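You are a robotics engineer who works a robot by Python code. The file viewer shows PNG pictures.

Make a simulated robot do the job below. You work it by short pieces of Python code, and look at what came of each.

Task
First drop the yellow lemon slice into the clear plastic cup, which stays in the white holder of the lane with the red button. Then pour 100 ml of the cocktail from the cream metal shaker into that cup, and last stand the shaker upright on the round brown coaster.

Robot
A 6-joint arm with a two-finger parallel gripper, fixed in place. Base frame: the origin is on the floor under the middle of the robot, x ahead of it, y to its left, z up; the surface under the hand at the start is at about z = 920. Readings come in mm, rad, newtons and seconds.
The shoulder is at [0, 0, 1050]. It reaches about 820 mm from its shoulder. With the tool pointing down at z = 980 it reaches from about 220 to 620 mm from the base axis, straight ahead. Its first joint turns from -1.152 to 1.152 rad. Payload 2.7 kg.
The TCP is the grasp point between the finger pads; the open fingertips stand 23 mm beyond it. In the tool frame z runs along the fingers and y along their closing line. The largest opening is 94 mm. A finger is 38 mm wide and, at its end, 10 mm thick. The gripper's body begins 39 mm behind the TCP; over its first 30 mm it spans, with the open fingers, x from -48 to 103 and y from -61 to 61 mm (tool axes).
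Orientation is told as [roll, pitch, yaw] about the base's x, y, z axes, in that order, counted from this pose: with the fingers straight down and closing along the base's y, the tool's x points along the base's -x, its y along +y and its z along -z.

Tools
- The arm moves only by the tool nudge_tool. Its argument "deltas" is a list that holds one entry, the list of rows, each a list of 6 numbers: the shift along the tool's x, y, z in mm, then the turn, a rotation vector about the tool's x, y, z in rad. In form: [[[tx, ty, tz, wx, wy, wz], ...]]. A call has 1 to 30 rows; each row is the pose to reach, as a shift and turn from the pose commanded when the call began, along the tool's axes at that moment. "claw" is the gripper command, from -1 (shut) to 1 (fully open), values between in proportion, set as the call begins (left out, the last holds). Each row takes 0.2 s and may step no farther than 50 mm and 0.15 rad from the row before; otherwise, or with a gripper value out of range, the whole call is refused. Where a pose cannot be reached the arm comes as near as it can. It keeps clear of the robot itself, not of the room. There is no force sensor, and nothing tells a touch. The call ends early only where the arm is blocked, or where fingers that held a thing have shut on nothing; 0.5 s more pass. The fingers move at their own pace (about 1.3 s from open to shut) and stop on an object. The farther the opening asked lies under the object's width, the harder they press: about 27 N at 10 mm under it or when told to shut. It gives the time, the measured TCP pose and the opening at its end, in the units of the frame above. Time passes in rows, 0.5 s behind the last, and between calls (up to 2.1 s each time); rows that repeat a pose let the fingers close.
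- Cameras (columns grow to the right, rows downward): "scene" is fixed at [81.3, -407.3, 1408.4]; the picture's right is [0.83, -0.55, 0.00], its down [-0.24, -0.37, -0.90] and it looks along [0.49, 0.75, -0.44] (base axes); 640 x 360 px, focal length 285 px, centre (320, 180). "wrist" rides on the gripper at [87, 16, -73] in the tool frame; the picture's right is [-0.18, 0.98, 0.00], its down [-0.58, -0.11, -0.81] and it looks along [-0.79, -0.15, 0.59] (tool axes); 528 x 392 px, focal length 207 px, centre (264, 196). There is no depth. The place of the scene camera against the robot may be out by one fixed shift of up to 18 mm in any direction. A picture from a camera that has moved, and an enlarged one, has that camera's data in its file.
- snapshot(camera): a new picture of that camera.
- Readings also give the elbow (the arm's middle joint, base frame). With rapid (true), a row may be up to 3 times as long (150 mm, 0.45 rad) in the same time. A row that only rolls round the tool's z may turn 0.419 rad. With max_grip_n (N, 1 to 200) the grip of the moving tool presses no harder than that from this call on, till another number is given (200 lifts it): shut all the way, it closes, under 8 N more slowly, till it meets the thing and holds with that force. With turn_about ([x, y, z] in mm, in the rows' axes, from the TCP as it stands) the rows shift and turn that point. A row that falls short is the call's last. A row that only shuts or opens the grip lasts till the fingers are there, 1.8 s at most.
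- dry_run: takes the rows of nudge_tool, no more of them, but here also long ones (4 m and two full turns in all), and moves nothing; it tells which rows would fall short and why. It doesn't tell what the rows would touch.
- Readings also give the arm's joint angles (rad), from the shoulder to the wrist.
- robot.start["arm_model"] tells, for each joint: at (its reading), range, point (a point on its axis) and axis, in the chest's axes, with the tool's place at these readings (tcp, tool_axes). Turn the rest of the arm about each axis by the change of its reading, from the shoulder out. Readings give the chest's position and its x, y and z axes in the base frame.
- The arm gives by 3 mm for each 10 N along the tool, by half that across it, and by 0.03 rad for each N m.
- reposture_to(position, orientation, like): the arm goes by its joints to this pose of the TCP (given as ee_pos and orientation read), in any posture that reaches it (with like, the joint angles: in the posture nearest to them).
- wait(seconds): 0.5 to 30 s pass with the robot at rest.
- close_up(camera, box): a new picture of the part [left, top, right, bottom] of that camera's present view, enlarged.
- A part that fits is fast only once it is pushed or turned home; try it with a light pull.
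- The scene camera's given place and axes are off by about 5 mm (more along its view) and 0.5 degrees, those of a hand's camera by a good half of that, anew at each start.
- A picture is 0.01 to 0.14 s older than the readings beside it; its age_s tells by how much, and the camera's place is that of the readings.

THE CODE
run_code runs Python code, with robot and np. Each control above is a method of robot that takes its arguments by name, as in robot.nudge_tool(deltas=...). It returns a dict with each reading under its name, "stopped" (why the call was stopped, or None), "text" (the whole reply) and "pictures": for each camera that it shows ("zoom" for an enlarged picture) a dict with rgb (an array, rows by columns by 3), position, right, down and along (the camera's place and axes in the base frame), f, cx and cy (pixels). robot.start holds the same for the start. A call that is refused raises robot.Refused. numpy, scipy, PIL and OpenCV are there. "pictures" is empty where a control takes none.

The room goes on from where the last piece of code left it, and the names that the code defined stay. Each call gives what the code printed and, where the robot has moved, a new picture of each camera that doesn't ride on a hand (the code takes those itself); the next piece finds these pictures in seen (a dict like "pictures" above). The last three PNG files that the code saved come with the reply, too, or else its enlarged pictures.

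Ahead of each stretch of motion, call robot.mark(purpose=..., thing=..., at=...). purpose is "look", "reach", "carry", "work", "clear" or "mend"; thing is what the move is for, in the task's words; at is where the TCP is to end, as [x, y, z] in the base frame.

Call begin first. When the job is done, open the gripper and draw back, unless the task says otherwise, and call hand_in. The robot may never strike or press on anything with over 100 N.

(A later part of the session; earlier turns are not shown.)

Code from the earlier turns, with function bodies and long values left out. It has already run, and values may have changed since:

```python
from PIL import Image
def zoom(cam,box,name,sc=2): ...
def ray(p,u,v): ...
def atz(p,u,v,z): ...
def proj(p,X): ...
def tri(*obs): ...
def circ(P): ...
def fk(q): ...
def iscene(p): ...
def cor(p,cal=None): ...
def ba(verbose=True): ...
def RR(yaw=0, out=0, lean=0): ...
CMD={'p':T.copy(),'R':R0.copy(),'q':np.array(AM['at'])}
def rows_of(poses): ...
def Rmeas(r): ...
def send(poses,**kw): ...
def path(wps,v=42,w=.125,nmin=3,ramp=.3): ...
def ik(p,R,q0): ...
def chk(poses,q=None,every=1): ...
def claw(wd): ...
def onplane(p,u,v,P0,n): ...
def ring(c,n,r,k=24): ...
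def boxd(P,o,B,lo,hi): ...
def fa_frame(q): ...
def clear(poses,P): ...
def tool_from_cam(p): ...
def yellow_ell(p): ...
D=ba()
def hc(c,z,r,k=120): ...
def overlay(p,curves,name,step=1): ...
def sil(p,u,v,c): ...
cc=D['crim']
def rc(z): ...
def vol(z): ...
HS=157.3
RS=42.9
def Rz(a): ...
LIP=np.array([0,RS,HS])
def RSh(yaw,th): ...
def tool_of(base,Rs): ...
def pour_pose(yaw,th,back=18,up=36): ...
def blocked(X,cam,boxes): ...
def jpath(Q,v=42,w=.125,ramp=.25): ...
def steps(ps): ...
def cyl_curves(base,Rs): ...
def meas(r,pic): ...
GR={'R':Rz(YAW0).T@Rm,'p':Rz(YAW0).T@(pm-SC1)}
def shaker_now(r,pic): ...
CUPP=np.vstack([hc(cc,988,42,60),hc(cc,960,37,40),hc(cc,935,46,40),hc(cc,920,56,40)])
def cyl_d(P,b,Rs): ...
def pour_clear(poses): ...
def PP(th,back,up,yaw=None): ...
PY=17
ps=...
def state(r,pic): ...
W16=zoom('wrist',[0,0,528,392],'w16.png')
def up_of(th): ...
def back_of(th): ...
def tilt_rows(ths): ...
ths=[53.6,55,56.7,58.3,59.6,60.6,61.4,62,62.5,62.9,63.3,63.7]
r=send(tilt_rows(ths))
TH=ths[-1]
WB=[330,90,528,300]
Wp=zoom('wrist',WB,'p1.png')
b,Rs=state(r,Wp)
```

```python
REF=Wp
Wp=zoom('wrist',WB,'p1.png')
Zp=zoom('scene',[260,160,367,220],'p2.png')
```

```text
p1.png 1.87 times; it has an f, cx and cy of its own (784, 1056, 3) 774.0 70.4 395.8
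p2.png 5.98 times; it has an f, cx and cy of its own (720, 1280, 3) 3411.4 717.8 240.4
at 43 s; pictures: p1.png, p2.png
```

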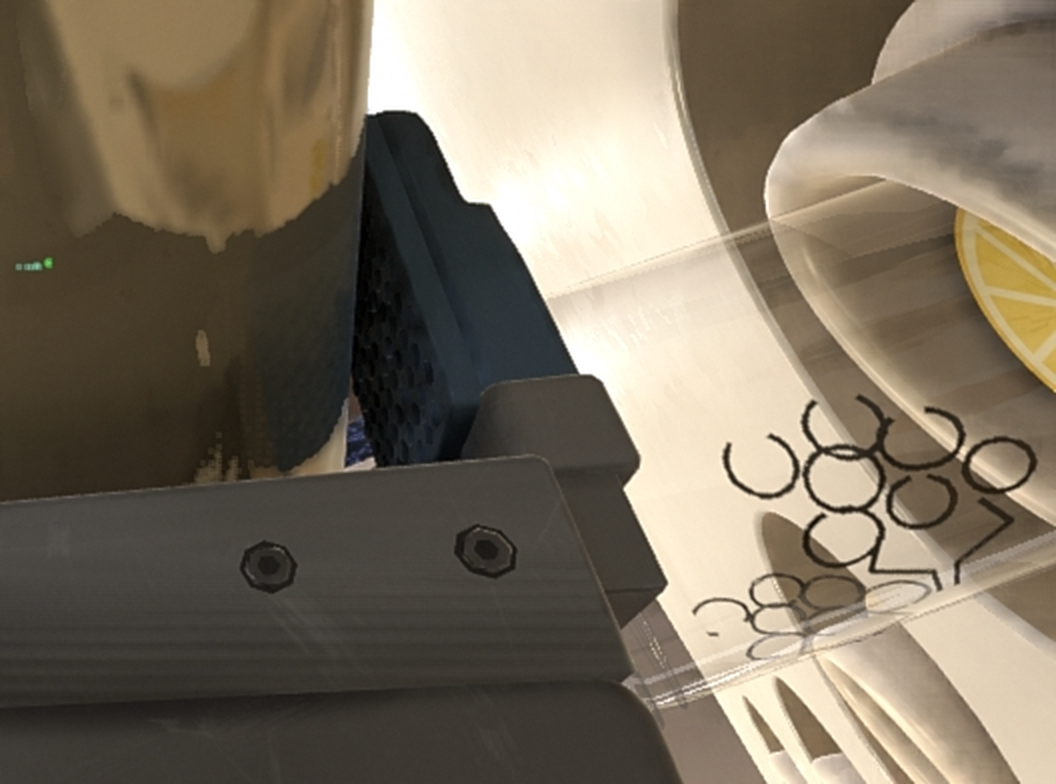

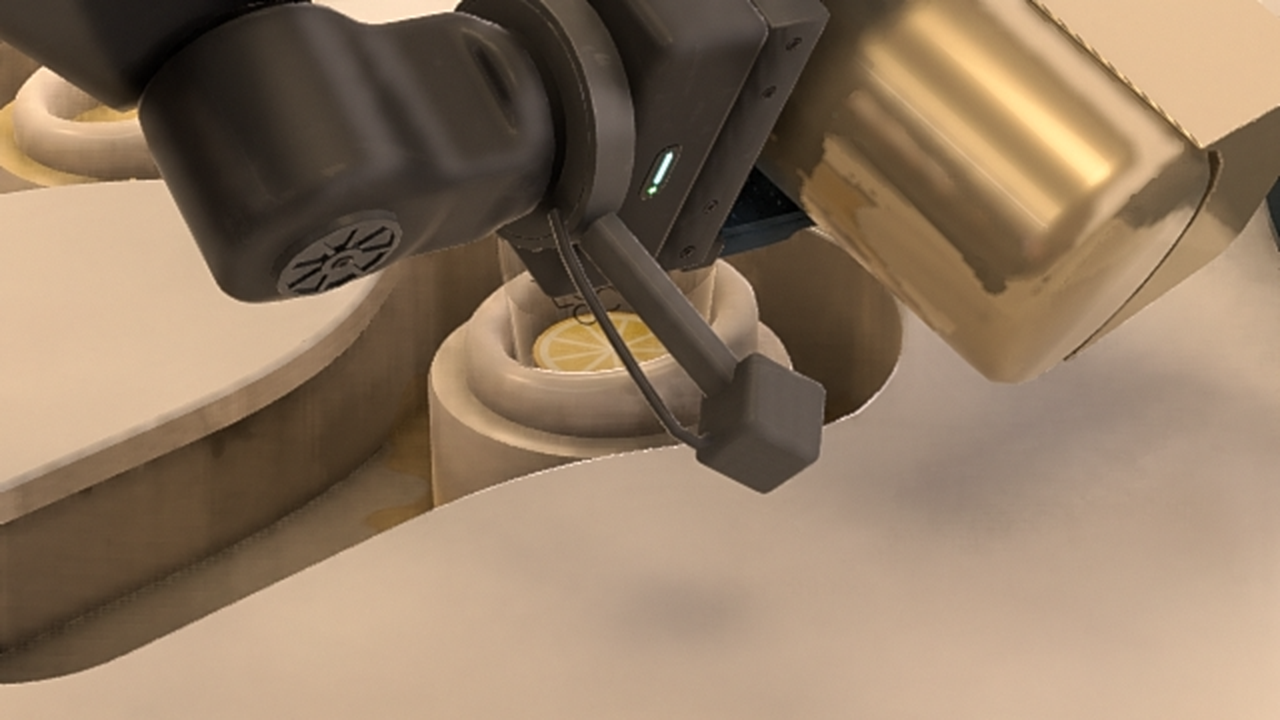

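```python
def step_to(th,n=3):
    global TH,r,Wp,Zp,b,Rs
    r=send(tilt_rows(np.linspace(TH,th,n+1)[1:]));TH=th
    Wp=zoom('wrist',WB,'p1.png');b,Rs=state(r,Wp)
    Zp=zoom('scene',[260,160,367,220],'p2.png')
step_to(65.3)
```

```text
t 44.0 pos [582.9, 276.9, 1036.2] err [ 0.1  1.  -1. ] fk err [-0.2  0.6 -0.5] rot err [-0.001  0.001 -0.002] w 86.2 q [-0.632, 0.77, 0.0, 1.48, 0.841, -0.764, -1.77] stopped None
p1.png 1.87 times; it has an f, cx and cy of its own (784, 1056, 3) 774.0 70.4 395.8
tilt 65.32 lip fwd/left/up [  0.2 -16.3  34.5]
p2.png 5.98 times; it has an f, cx and cy of its own (720, 1280, 3) 3411.4 717.8 240.4
at 44 s; pictures: scene, p1.png, p2.png
```

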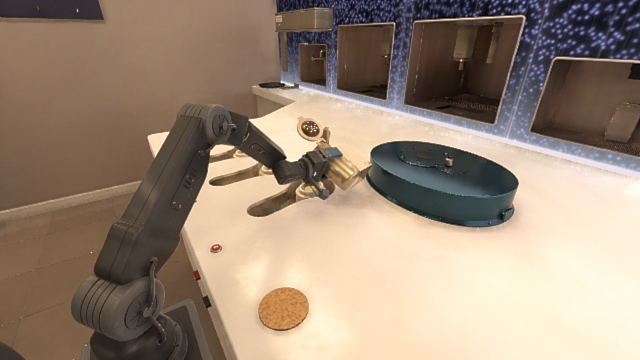

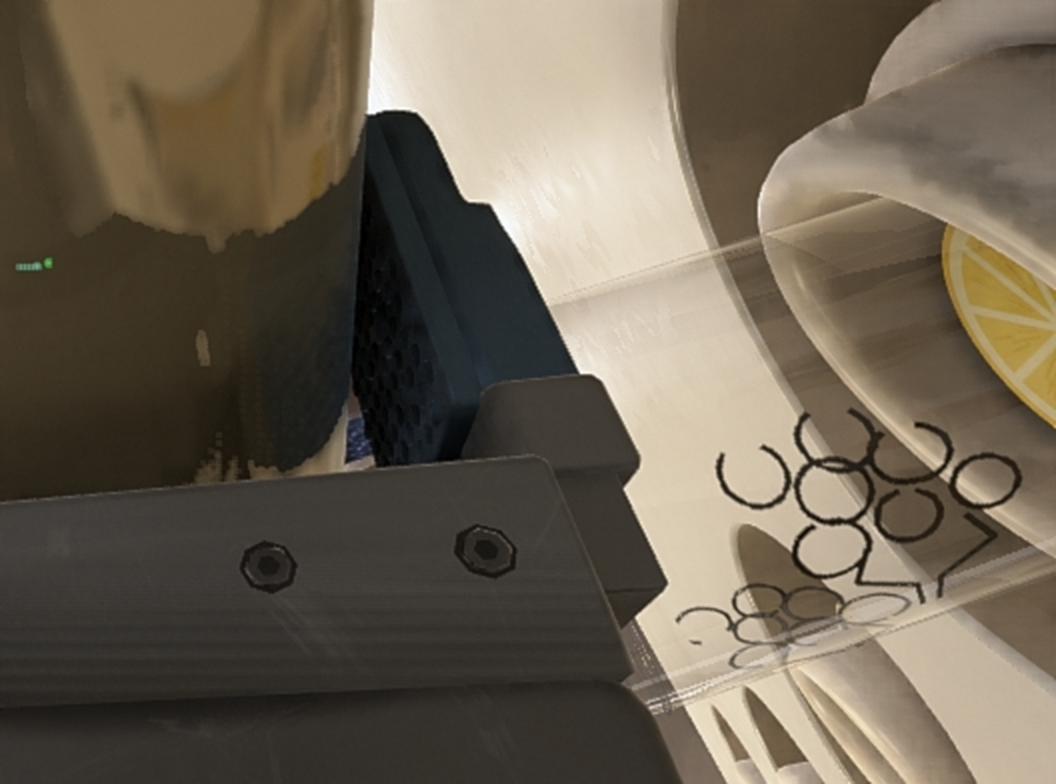

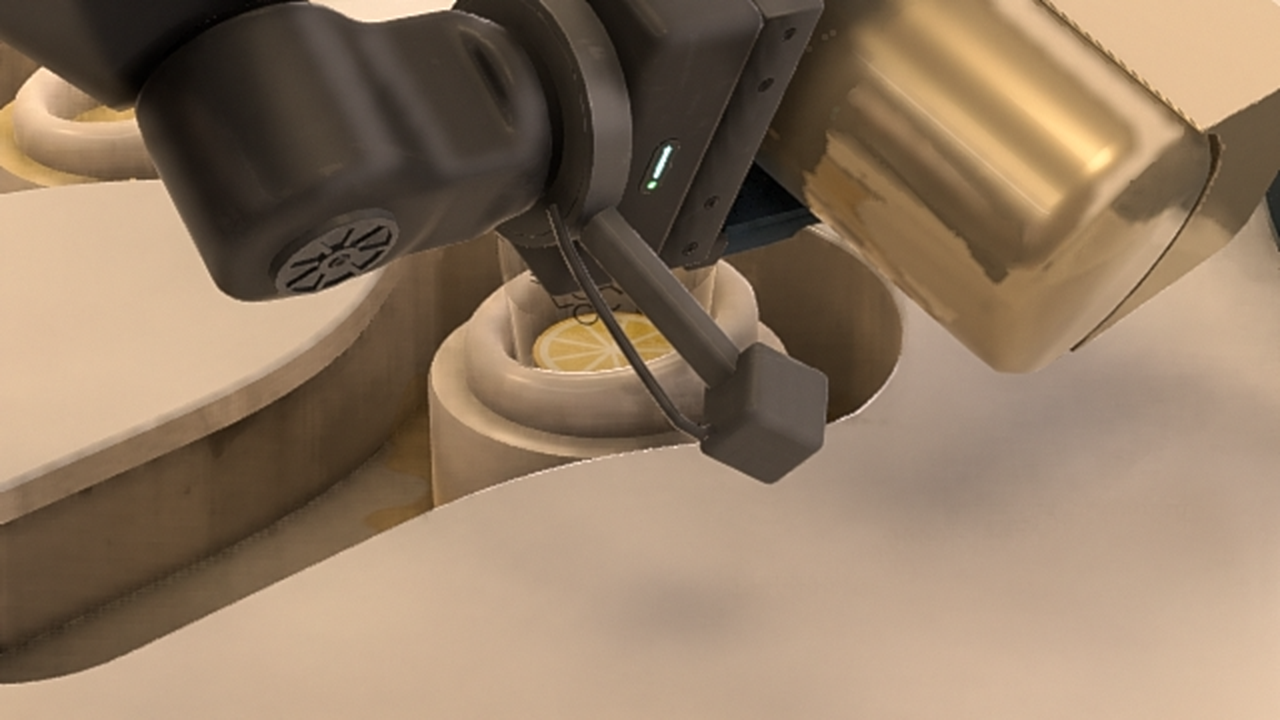

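```python
def vkeep(th,R=41.3,H=154):
    y=np.linspace(-R,R,2001);h=np.clip(H-(R-y)*np.tan(np.radians(th)),0,None);return np.sum(2*np.sqrt(R*R-y*y)*h)*(y[1]-y[0])/1000
print([(t,round(vkeep(t))) for t in range(62,90,2)])
pour_clear(tilt_rows([68,72,76,80,84]))
step_to(67.8,4)
```

```text
[(62, 409), (64, 373), (66, 336), (68, 299), (70, 262), (72, 226), (74, 192), (76, 159), (78, 127), (80, 98), (82, 71), (84, 47), (86, 26), (88, 9)]
[ 583.  277. 1039.] tilt 68.0 lip [  5. -16.  34.] low 961 cyl 21.3 blk 21 fing 9.8 body 8 drum 15 fa low 1055 e 0.0
[ 582.  278. 1042.] tilt 72.0 lip [  5. -16.  32.] low 970 cyl 22.2 blk 22 fing 11.7 body 9 drum 16 fa low 1056 e 0.0
[ 582.  280. 1047.] tilt 76.0 lip [  5. -16.  32.] low 980 cyl 24.5 blk 24 fing 14.4 body 11 drum 17 fa low 1059 e 0.0
[ 581.  282. 1052.] tilt 80.0 lip [  5. -16.  32.] low 991 cyl 26.7 blk 26 fing 17.2 body 13 drum 19 fa low 1061 e 0.0
[ 580.  284. 1056.] tilt 84.0 lip [  5. -16.  32.] low 1002 cyl 28.7 blk 28 fing 19.9 body 15 drum 22 fa low 1063 e 0.0
t 45.2 pos [581.4, 276.9, 1037.5] err [-1.2  0.3 -1.2] fk err [-1.   0.4 -1.4] rot err [-0.001  0.005  0.   ] w 86.2 q [-0.635, 0.77, 0.0, 1.482, 0.841, -0.775, -1.812] stopped None
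p1.png 1.87 times; it has an f, cx and cy of its own (784, 1056, 3) 774.0 70.4 395.8
tilt 67.78 lip fwd/left/up [ -0.6 -16.6  32.4]
p2.png 5.98 times; it has an f, cx and cy of its own (720, 1280, 3) 3411.4 717.8 240.4
at 46 s; pictures: scene, p1.png, p2.png
```

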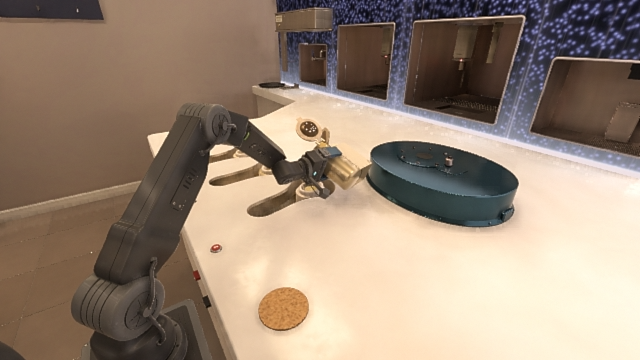

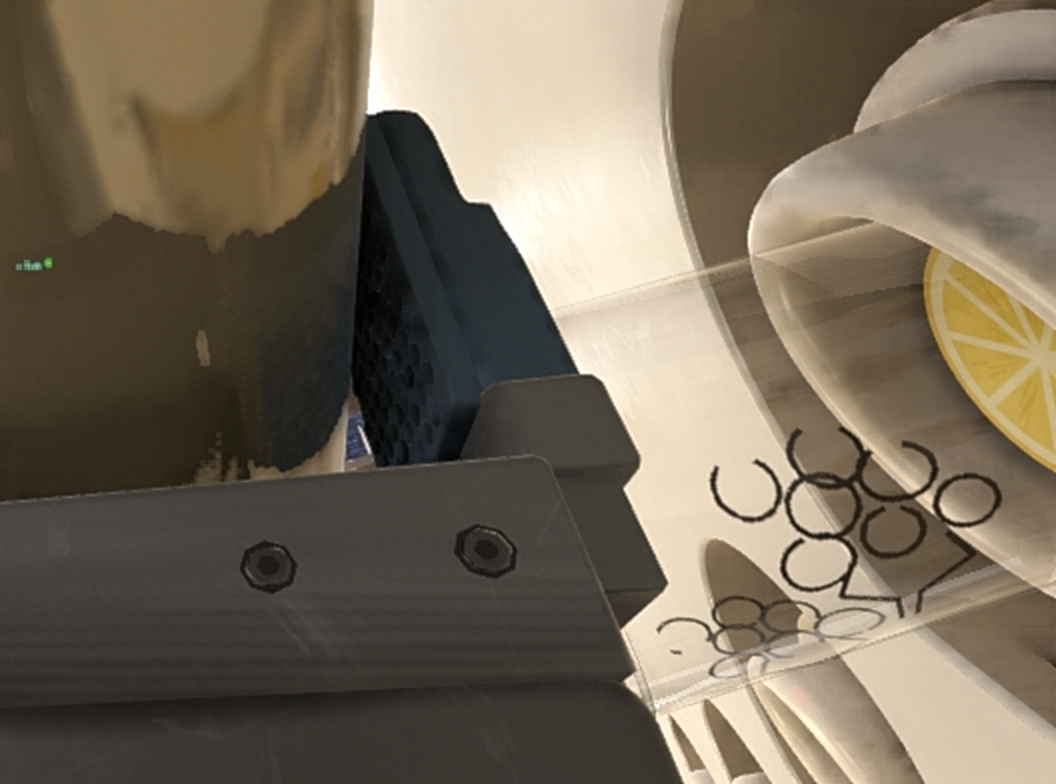

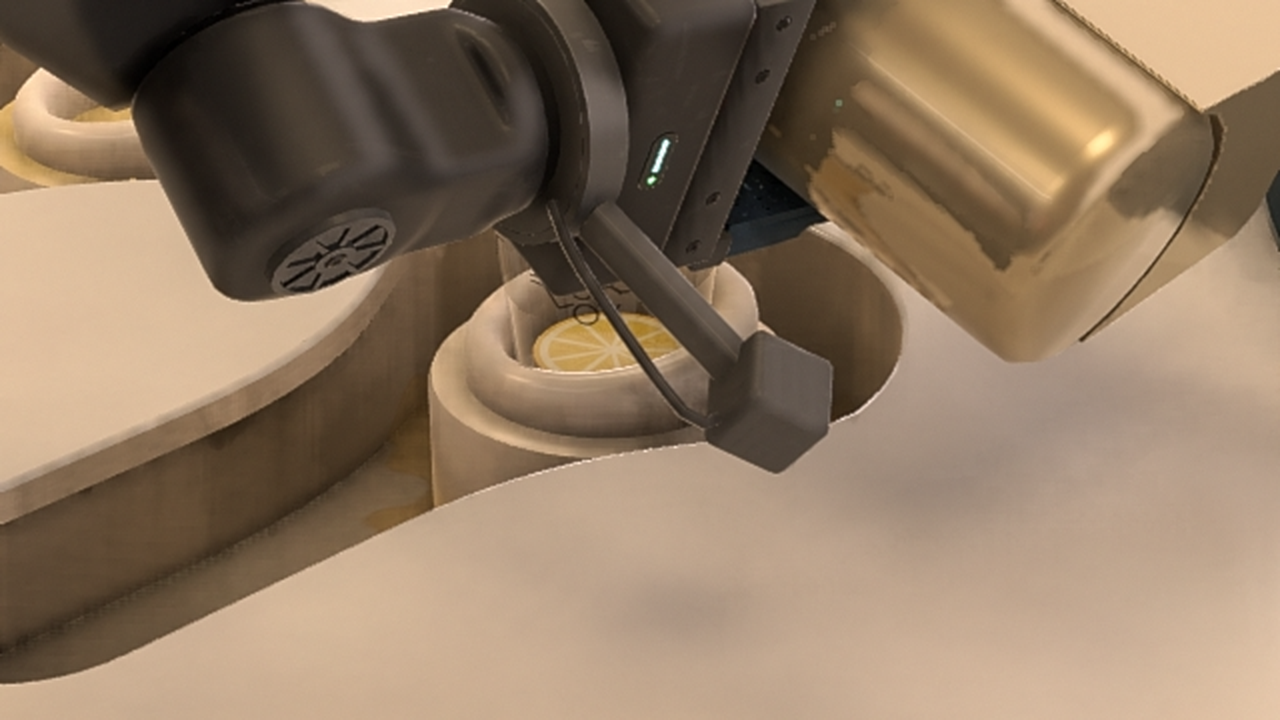

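```python
def up_of(th): return float(np.interp(th,[53,58,62,67,72,80],[51,42.5,37.5,34,32,29]))
step_to(71,5)
```

```text
t 47.0 pos [580.5, 276.9, 1040.7] err [-1.8 -0.7 -0.7] fk err [-1.6  0.5 -0.3] rot err [-0.001  0.006 -0.002] w 86.2 q [-0.639, 0.766, 0.0, 1.482, 0.843, -0.785, -1.868] stopped None
p1.png 1.87 times; it has an f, cx and cy of its own (784, 1056, 3) 774.0 70.4 395.8
tilt 70.88 lip fwd/left/up [ -1.5 -16.7  32.2]
p2.png 5.98 times; it has an f, cx and cy of its own (720, 1280, 3) 3411.4 717.8 240.4
at 48 s; pictures: scene, p1.png, p2.png
```

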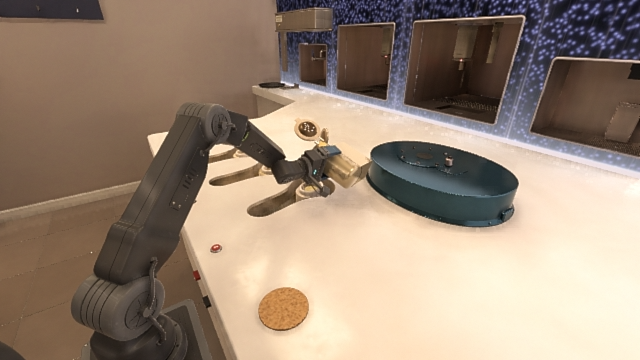

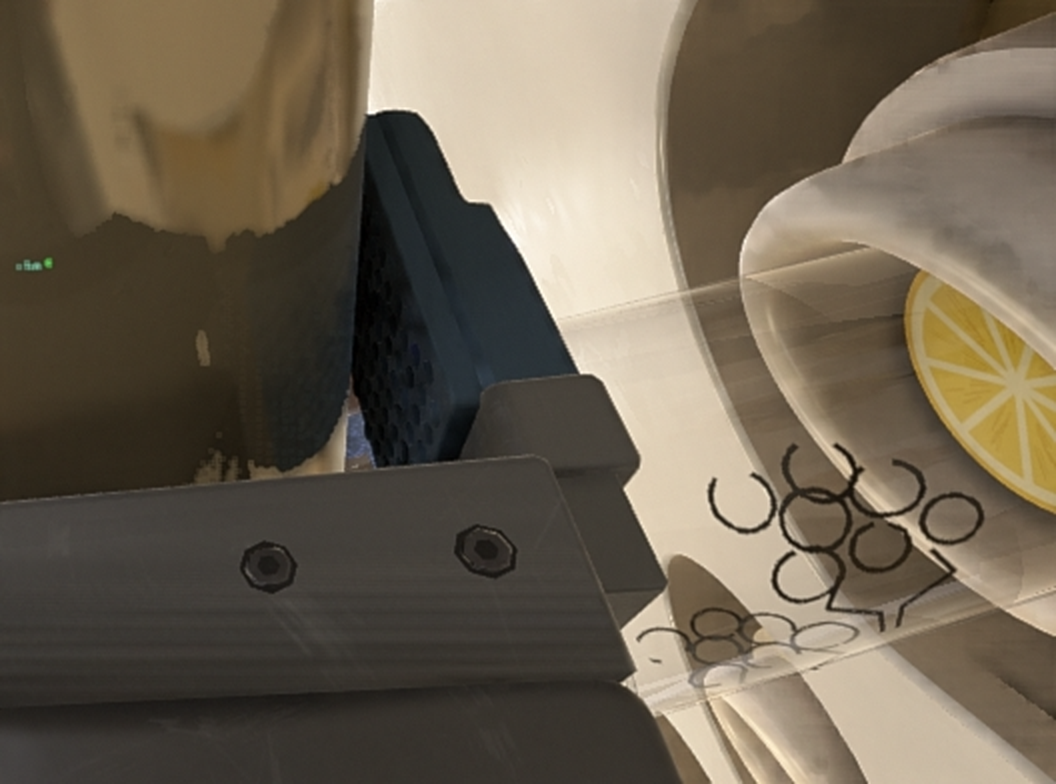

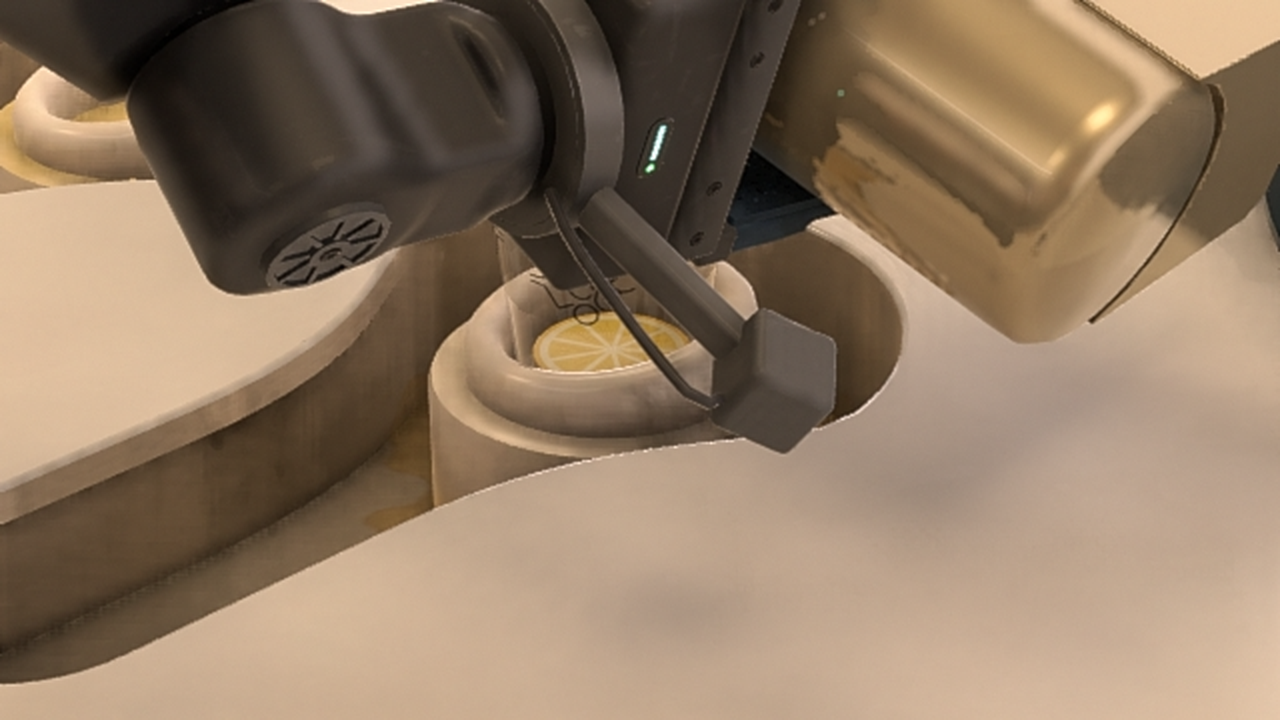

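```python
WB=[330,110,528,320]
step_to(74,5)
```

```text
t 48.8 pos [582.0, 278.9, 1041.8] err [ 0.1  0.1 -2. ] fk err [-0.5 -0.  -1. ] rot err [ 0.005 -0.    -0.003] w 86.2 q [-0.641, 0.771, 0.0, 1.478, 0.834, -0.803, -1.908] stopped None
p1.png 1.87 times; it has an f, cx and cy of its own (784, 1056, 3) 774.0 70.4 321.0
tilt 73.78 lip fwd/left/up [ -0.3 -17.   30.1]
p2.png 5.98 times; it has an f, cx and cy of its own (720, 1280, 3) 3411.4 717.8 240.4
at 49 s; pictures: scene, p1.png, p2.png
```

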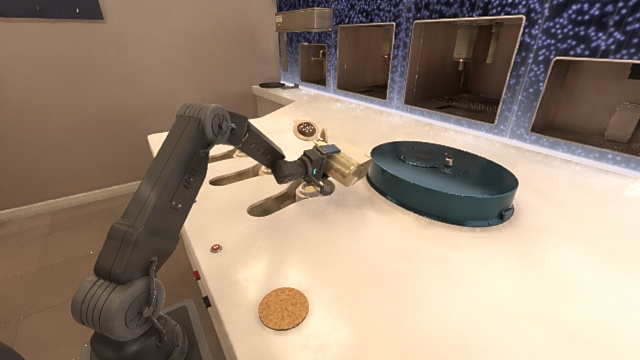

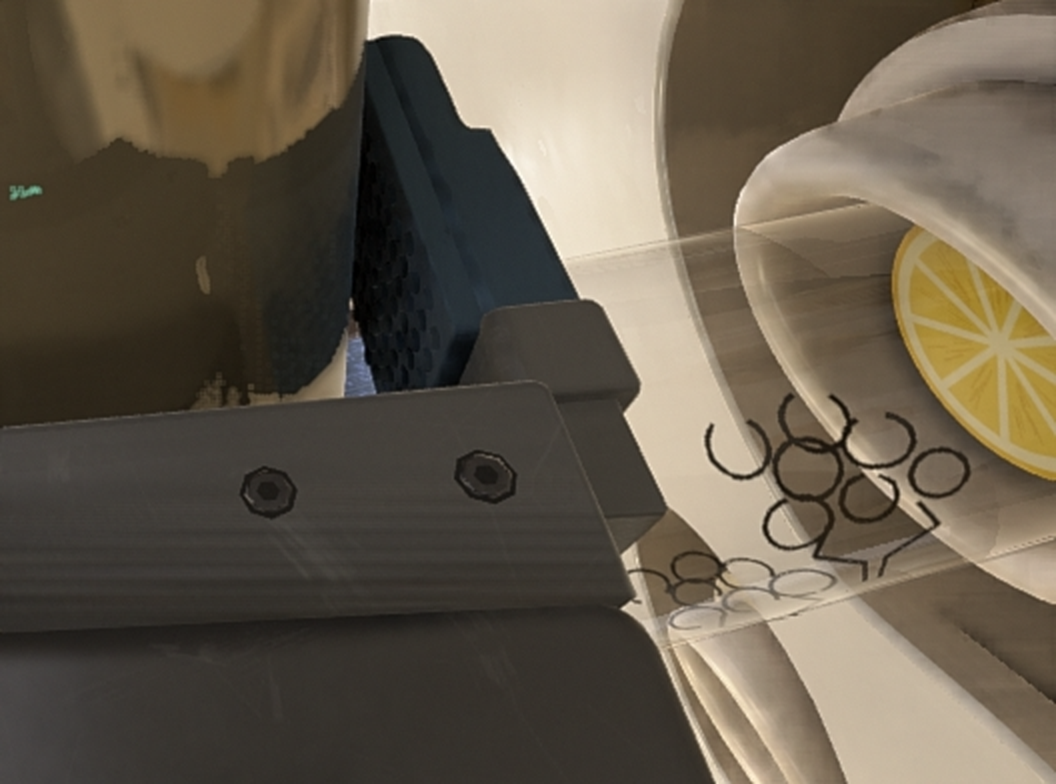

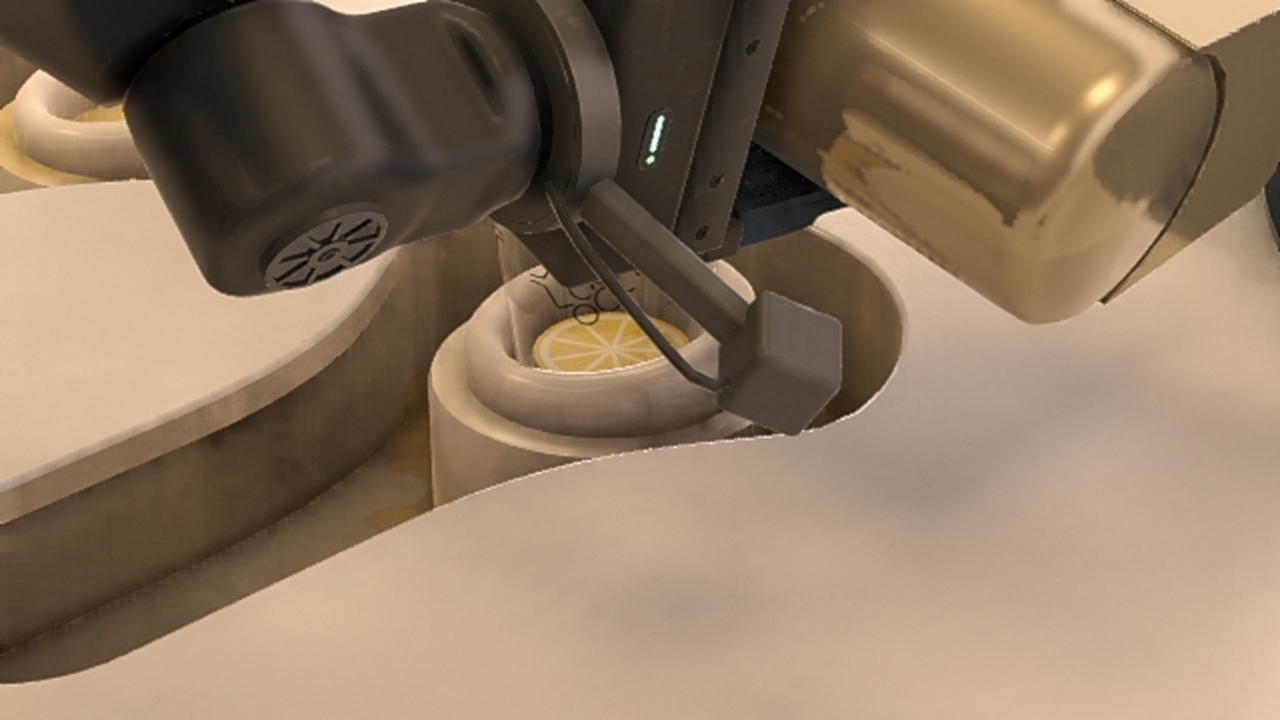

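```python
step_to(77,5)
```

```text
t 50.8 pos [581.3, 280.1, 1045.6] err [-0.2 -0.  -0.6] fk err [-1.1  0.8 -1.2] rot err [-0.002  0.005  0.001] w 86.2 q [-0.646, 0.77, 0.0, 1.475, 0.84, -0.81, -1.972] stopped None
p1.png 1.87 times; it has an f, cx and cy of its own (784, 1056, 3) 774.0 70.4 321.0
tilt 77.06 lip fwd/left/up [ -0.8 -16.5  29. ]
p2.png 5.98 times; it has an f, cx and cy of its own (720, 1280, 3) 3411.4 717.8 240.4
at 52 s; pictures: scene, p1.png, p2.png
```

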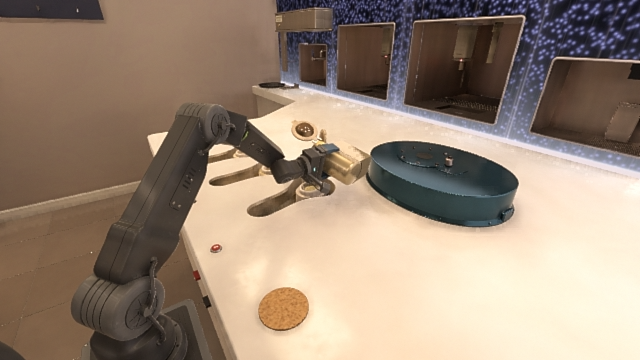

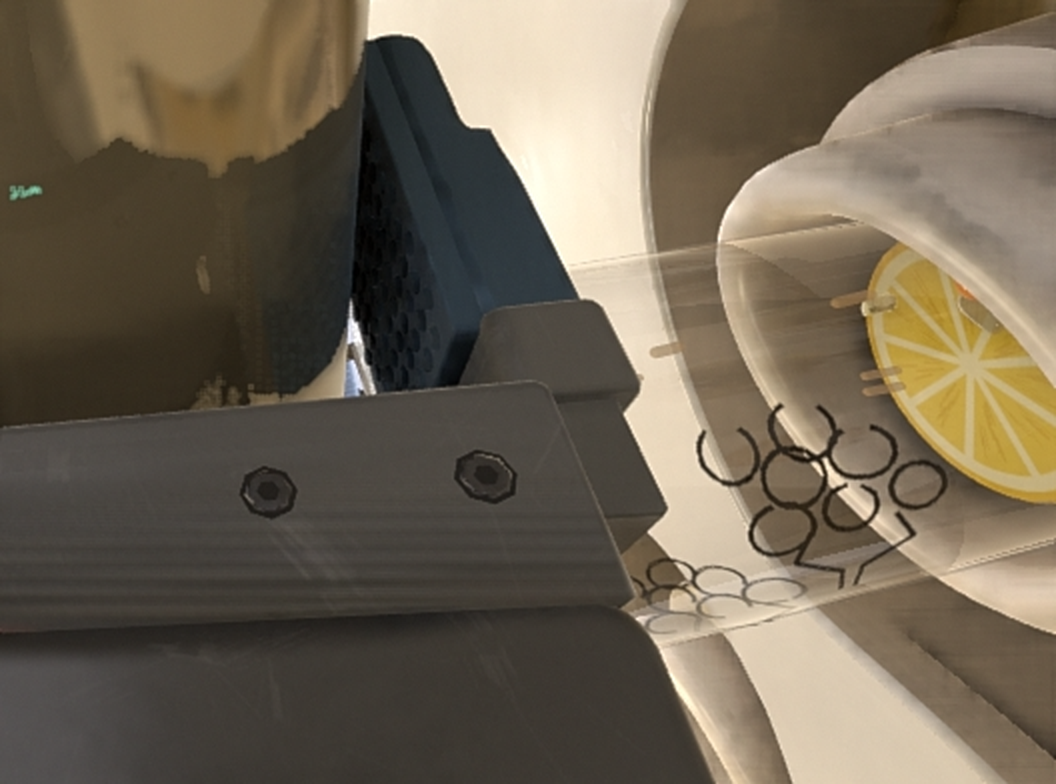

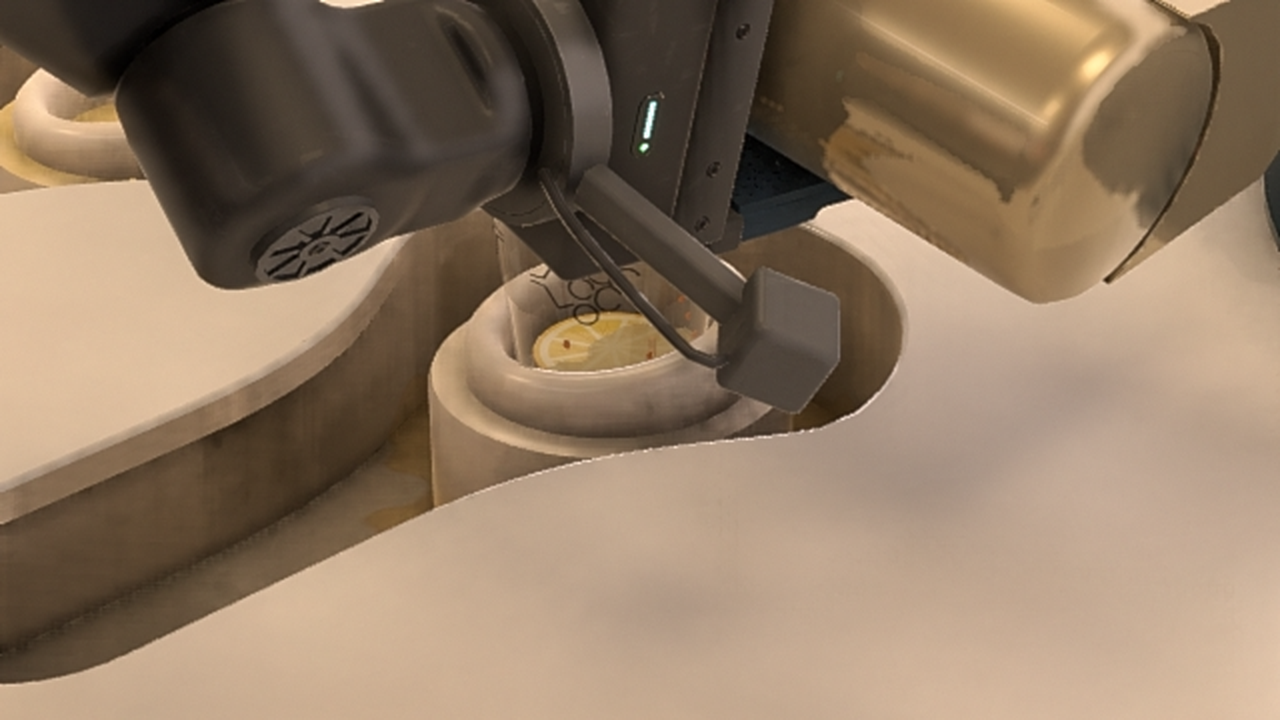

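```python
def back_of(th): return float(np.interp(th,[53,59,77,78.5],[21,17,17,13]))
Wp0=zoom('wrist',WB,'p0.png')
step_to(80,6)
```

```text
p0.png 1.87 times; it has an f, cx and cy of its own (784, 1056, 3) 774.0 70.4 321.0
t 57.3 pos [577.9, 286.2, 1048.8] err [-2.   0.7  0.2] fk err [-1.   1.3  0.3] rot err [-0.004 -0.    -0.002] w 86.2 q [-0.658, 0.773, 0.0, 1.463, 0.852, -0.826, -2.037] stopped None
p1.png 1.87 times; it has an f, cx and cy of its own (784, 1056, 3) 774.0 70.4 321.0
tilt 80.2 lip fwd/left/up [ -0.6 -11.8  28.8]
p2.png 5.98 times; it has an f, cx and cy of its own (720, 1280, 3) 3411.4 717.8 240.4
at 59 s; pictures: scene, p0.png, p1.png, p2.png
```

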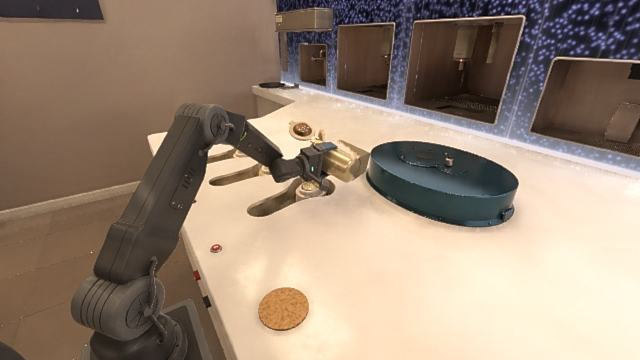

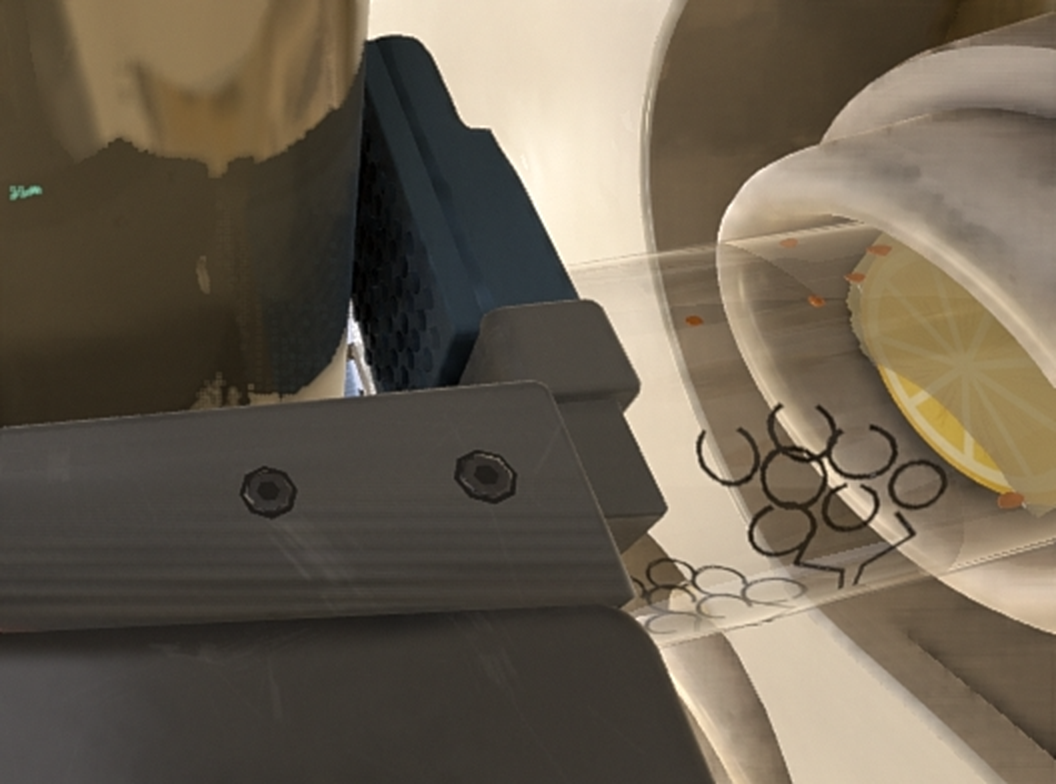

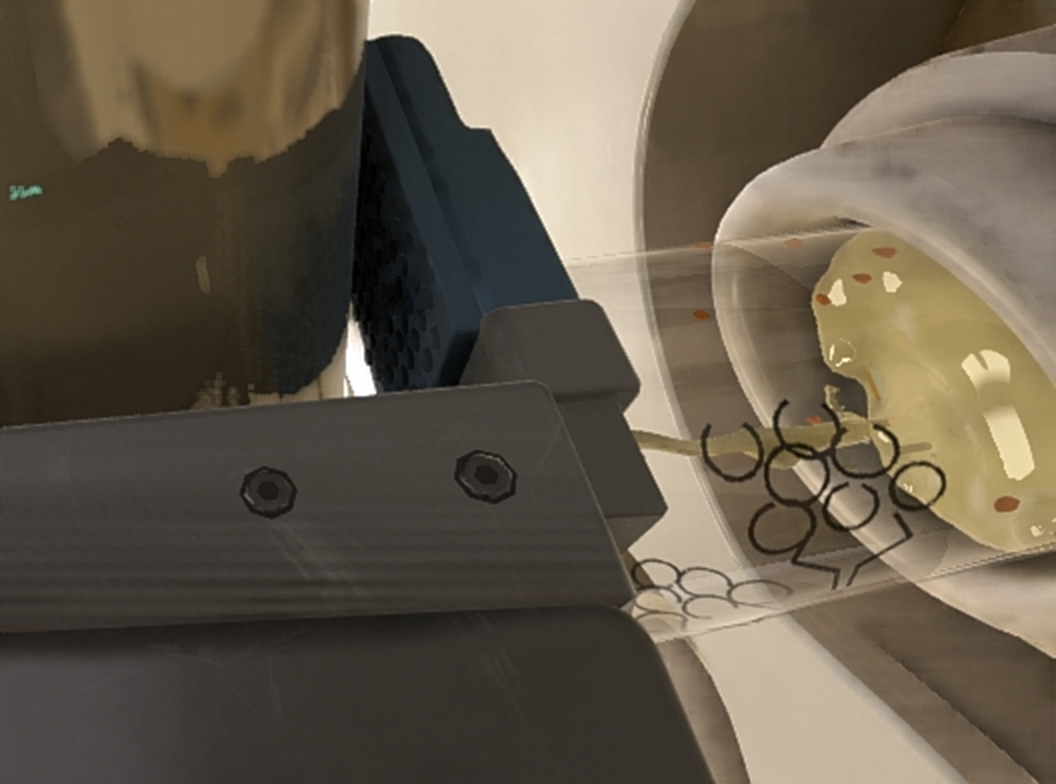

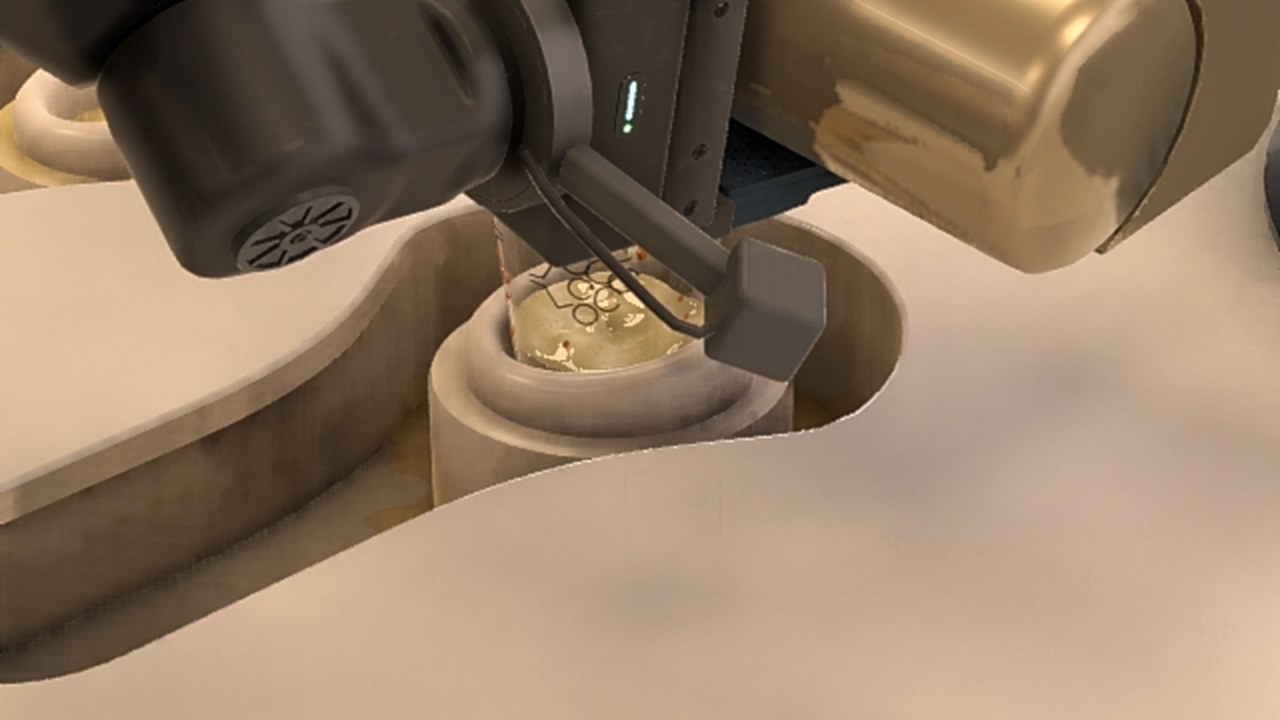

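```python
W77=Wp0
W80=zoom('wrist',[400,140,528,300],'p1.png');Z80=zoom('scene',[260,160,367,220],'p2.png')
def lev(p,zs,name):
    cols=[(255,0,0),(0,160,0),(0,0,255),(255,0,255),(0,200,200)]
    overlay(p,[(hc(cc,z,rc(z),70),cols[i%5]) for i,z in enumerate(zs)],name)
lev(W80,[915,920,925,930],'o1.png');lev(Z80,[915,920,925,930],'o2.png')
Image.open('o2.png').crop((440,190,800,410)).resize((1260,770),Image.LANCZOS).save('o2.png')
lev(W77,[904,908,912],'o3.png')
```

```text
p1.png 2.45 times; it has an f, cx and cy of its own (784, 1056, 3) 1016.0 -237.6 274.4
p2.png 5.98 times; it has an f, cx and cy of its own (720, 1280, 3) 3411.4 717.8 240.4
at 63 s; pictures: o1.png, o2.png, o3.png
```

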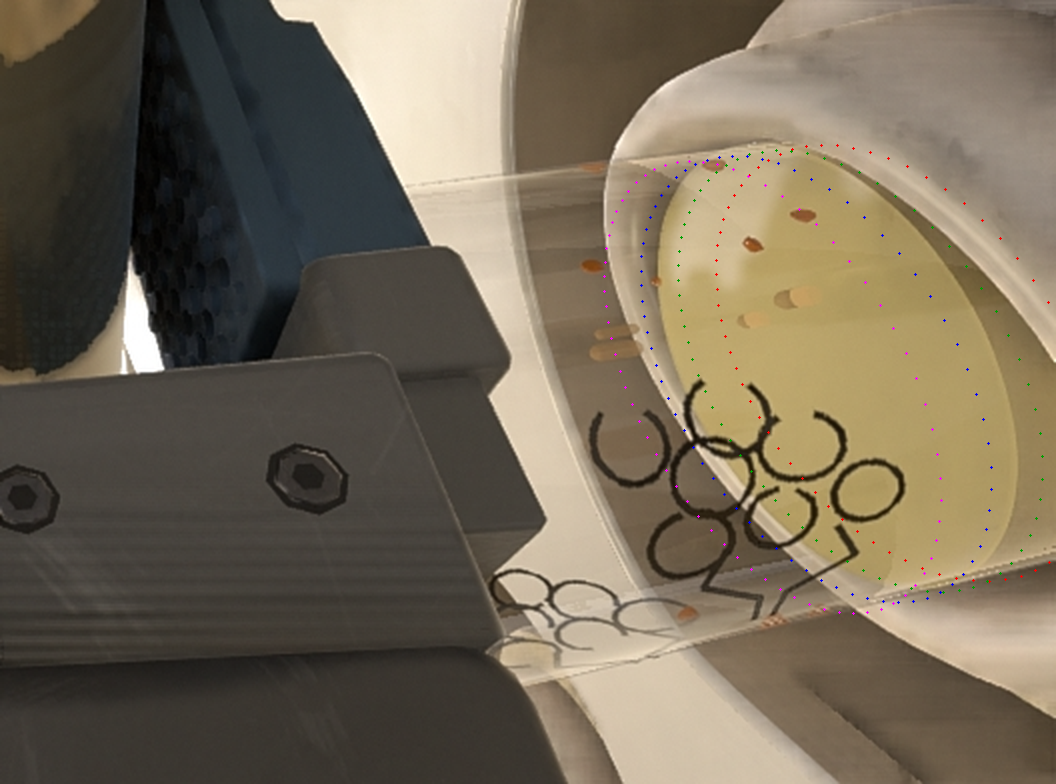

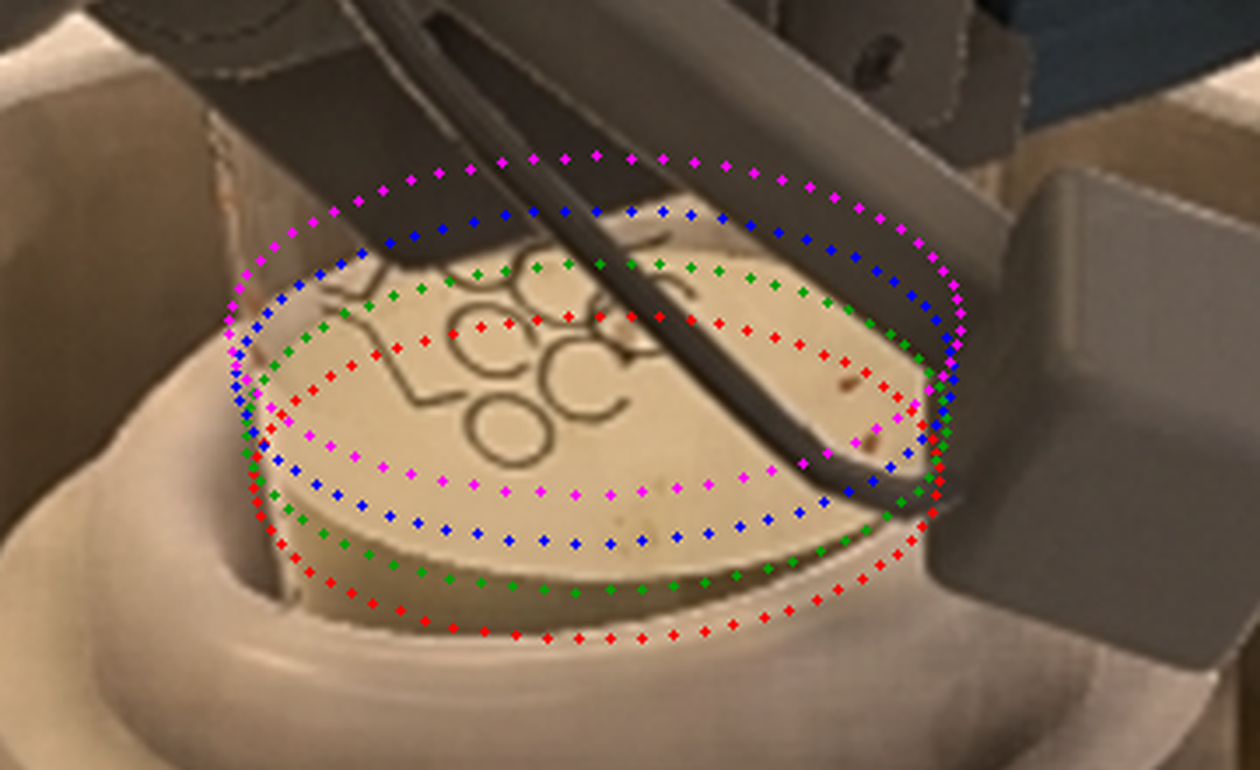

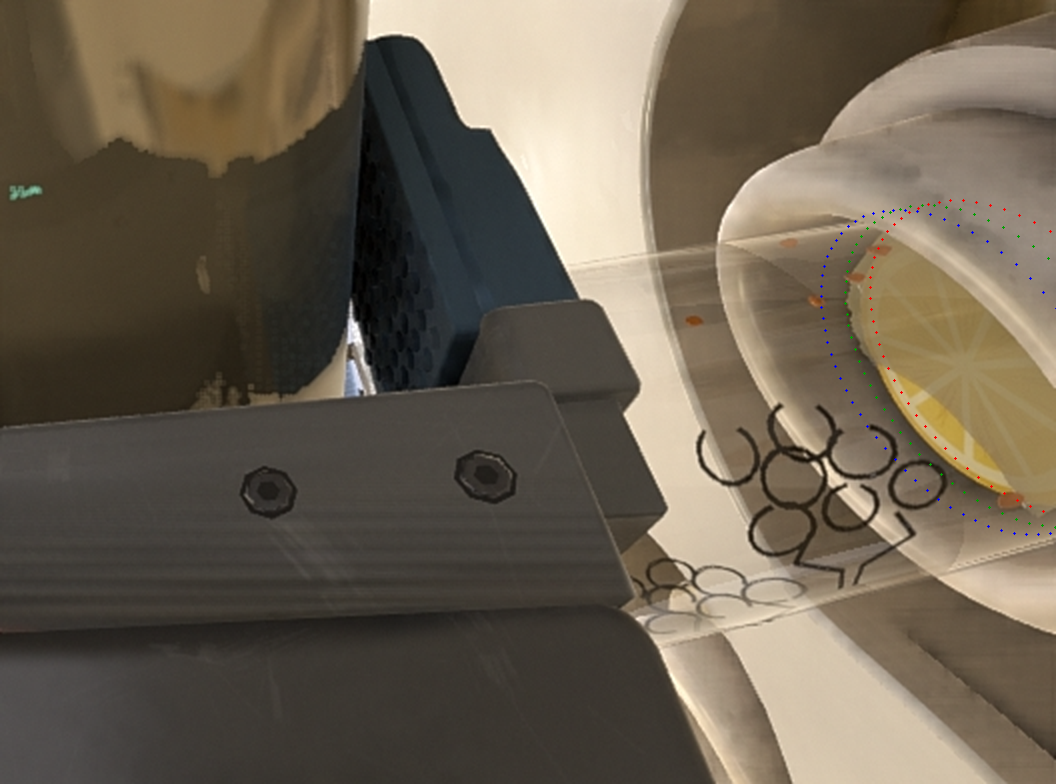

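```python
from scipy.ndimage import map_coordinates, gaussian_filter
def edge_level(p,a0,a1,zs=np.arange(912,942,.1),sign=1):
    q=cor(p);g=gaussian_filter(p['rgb'].astype(float)[...,:2].mean(2),1.)
    az=np.arctan2(*(q['position'][:2]-cc[:2])[::-1])+np.radians(np.linspace(a0,a1,60))
    def samp(z):
        uv=proj(q,np.c_[cc[0]+rc(z)*np.cos(az),cc[1]+rc(z)*np.sin(az),np.full(len(az),z)])-.5
        return map_coordinates(g,[uv[:,1],uv[:,0]],order=1,mode='nearest')
    sc=[np.median(sign*(samp(z+.5)-samp(z-.5))) for z in zs];z=zs[int(np.argmax(sc))];return round(z,1),round(vol(z),1),round(max(sc))
def measure():
    global Wm,Zm
    Wm=zoom('wrist',[400,140,528,300],'p1.png');Zm=zoom('scene',[260,160,367,220],'p2.png')
    print('scene',edge_level(Zm,-50,30),'wrist',edge_level(Wm,-50,50))
print('before: scene',edge_level(Z80,-50,30),'wrist',edge_level(W80,-50,50))
measure();W80b,Z80b=Wm,Zm
print(proj(cor(Wm),[D[k] for k in('lg1','lg2','lg3','lg4')]))
```

```text
before: scene (np.float64(921.3), np.float64(66.1), 58) wrist (np.float64(922.0), np.float64(68.2), 22)
p1.png 2.45 times; it has an f, cx and cy of its own (784, 1056, 3) 1016.0 -237.6 274.4
p2.png 5.98 times; it has an f, cx and cy of its own (720, 1280, 3) 3411.4 717.8 240.4
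scene (np.float64(922.3), np.float64(69.1), 55) wrist (np.float64(923.2), np.float64(71.8), 24)
[[886.979 491.26 ]
 [800.852 516.392]
 [709.32  542.476]
 [785.534 621.469]]
at 66 s; pictures: p1.png, p2.png
```

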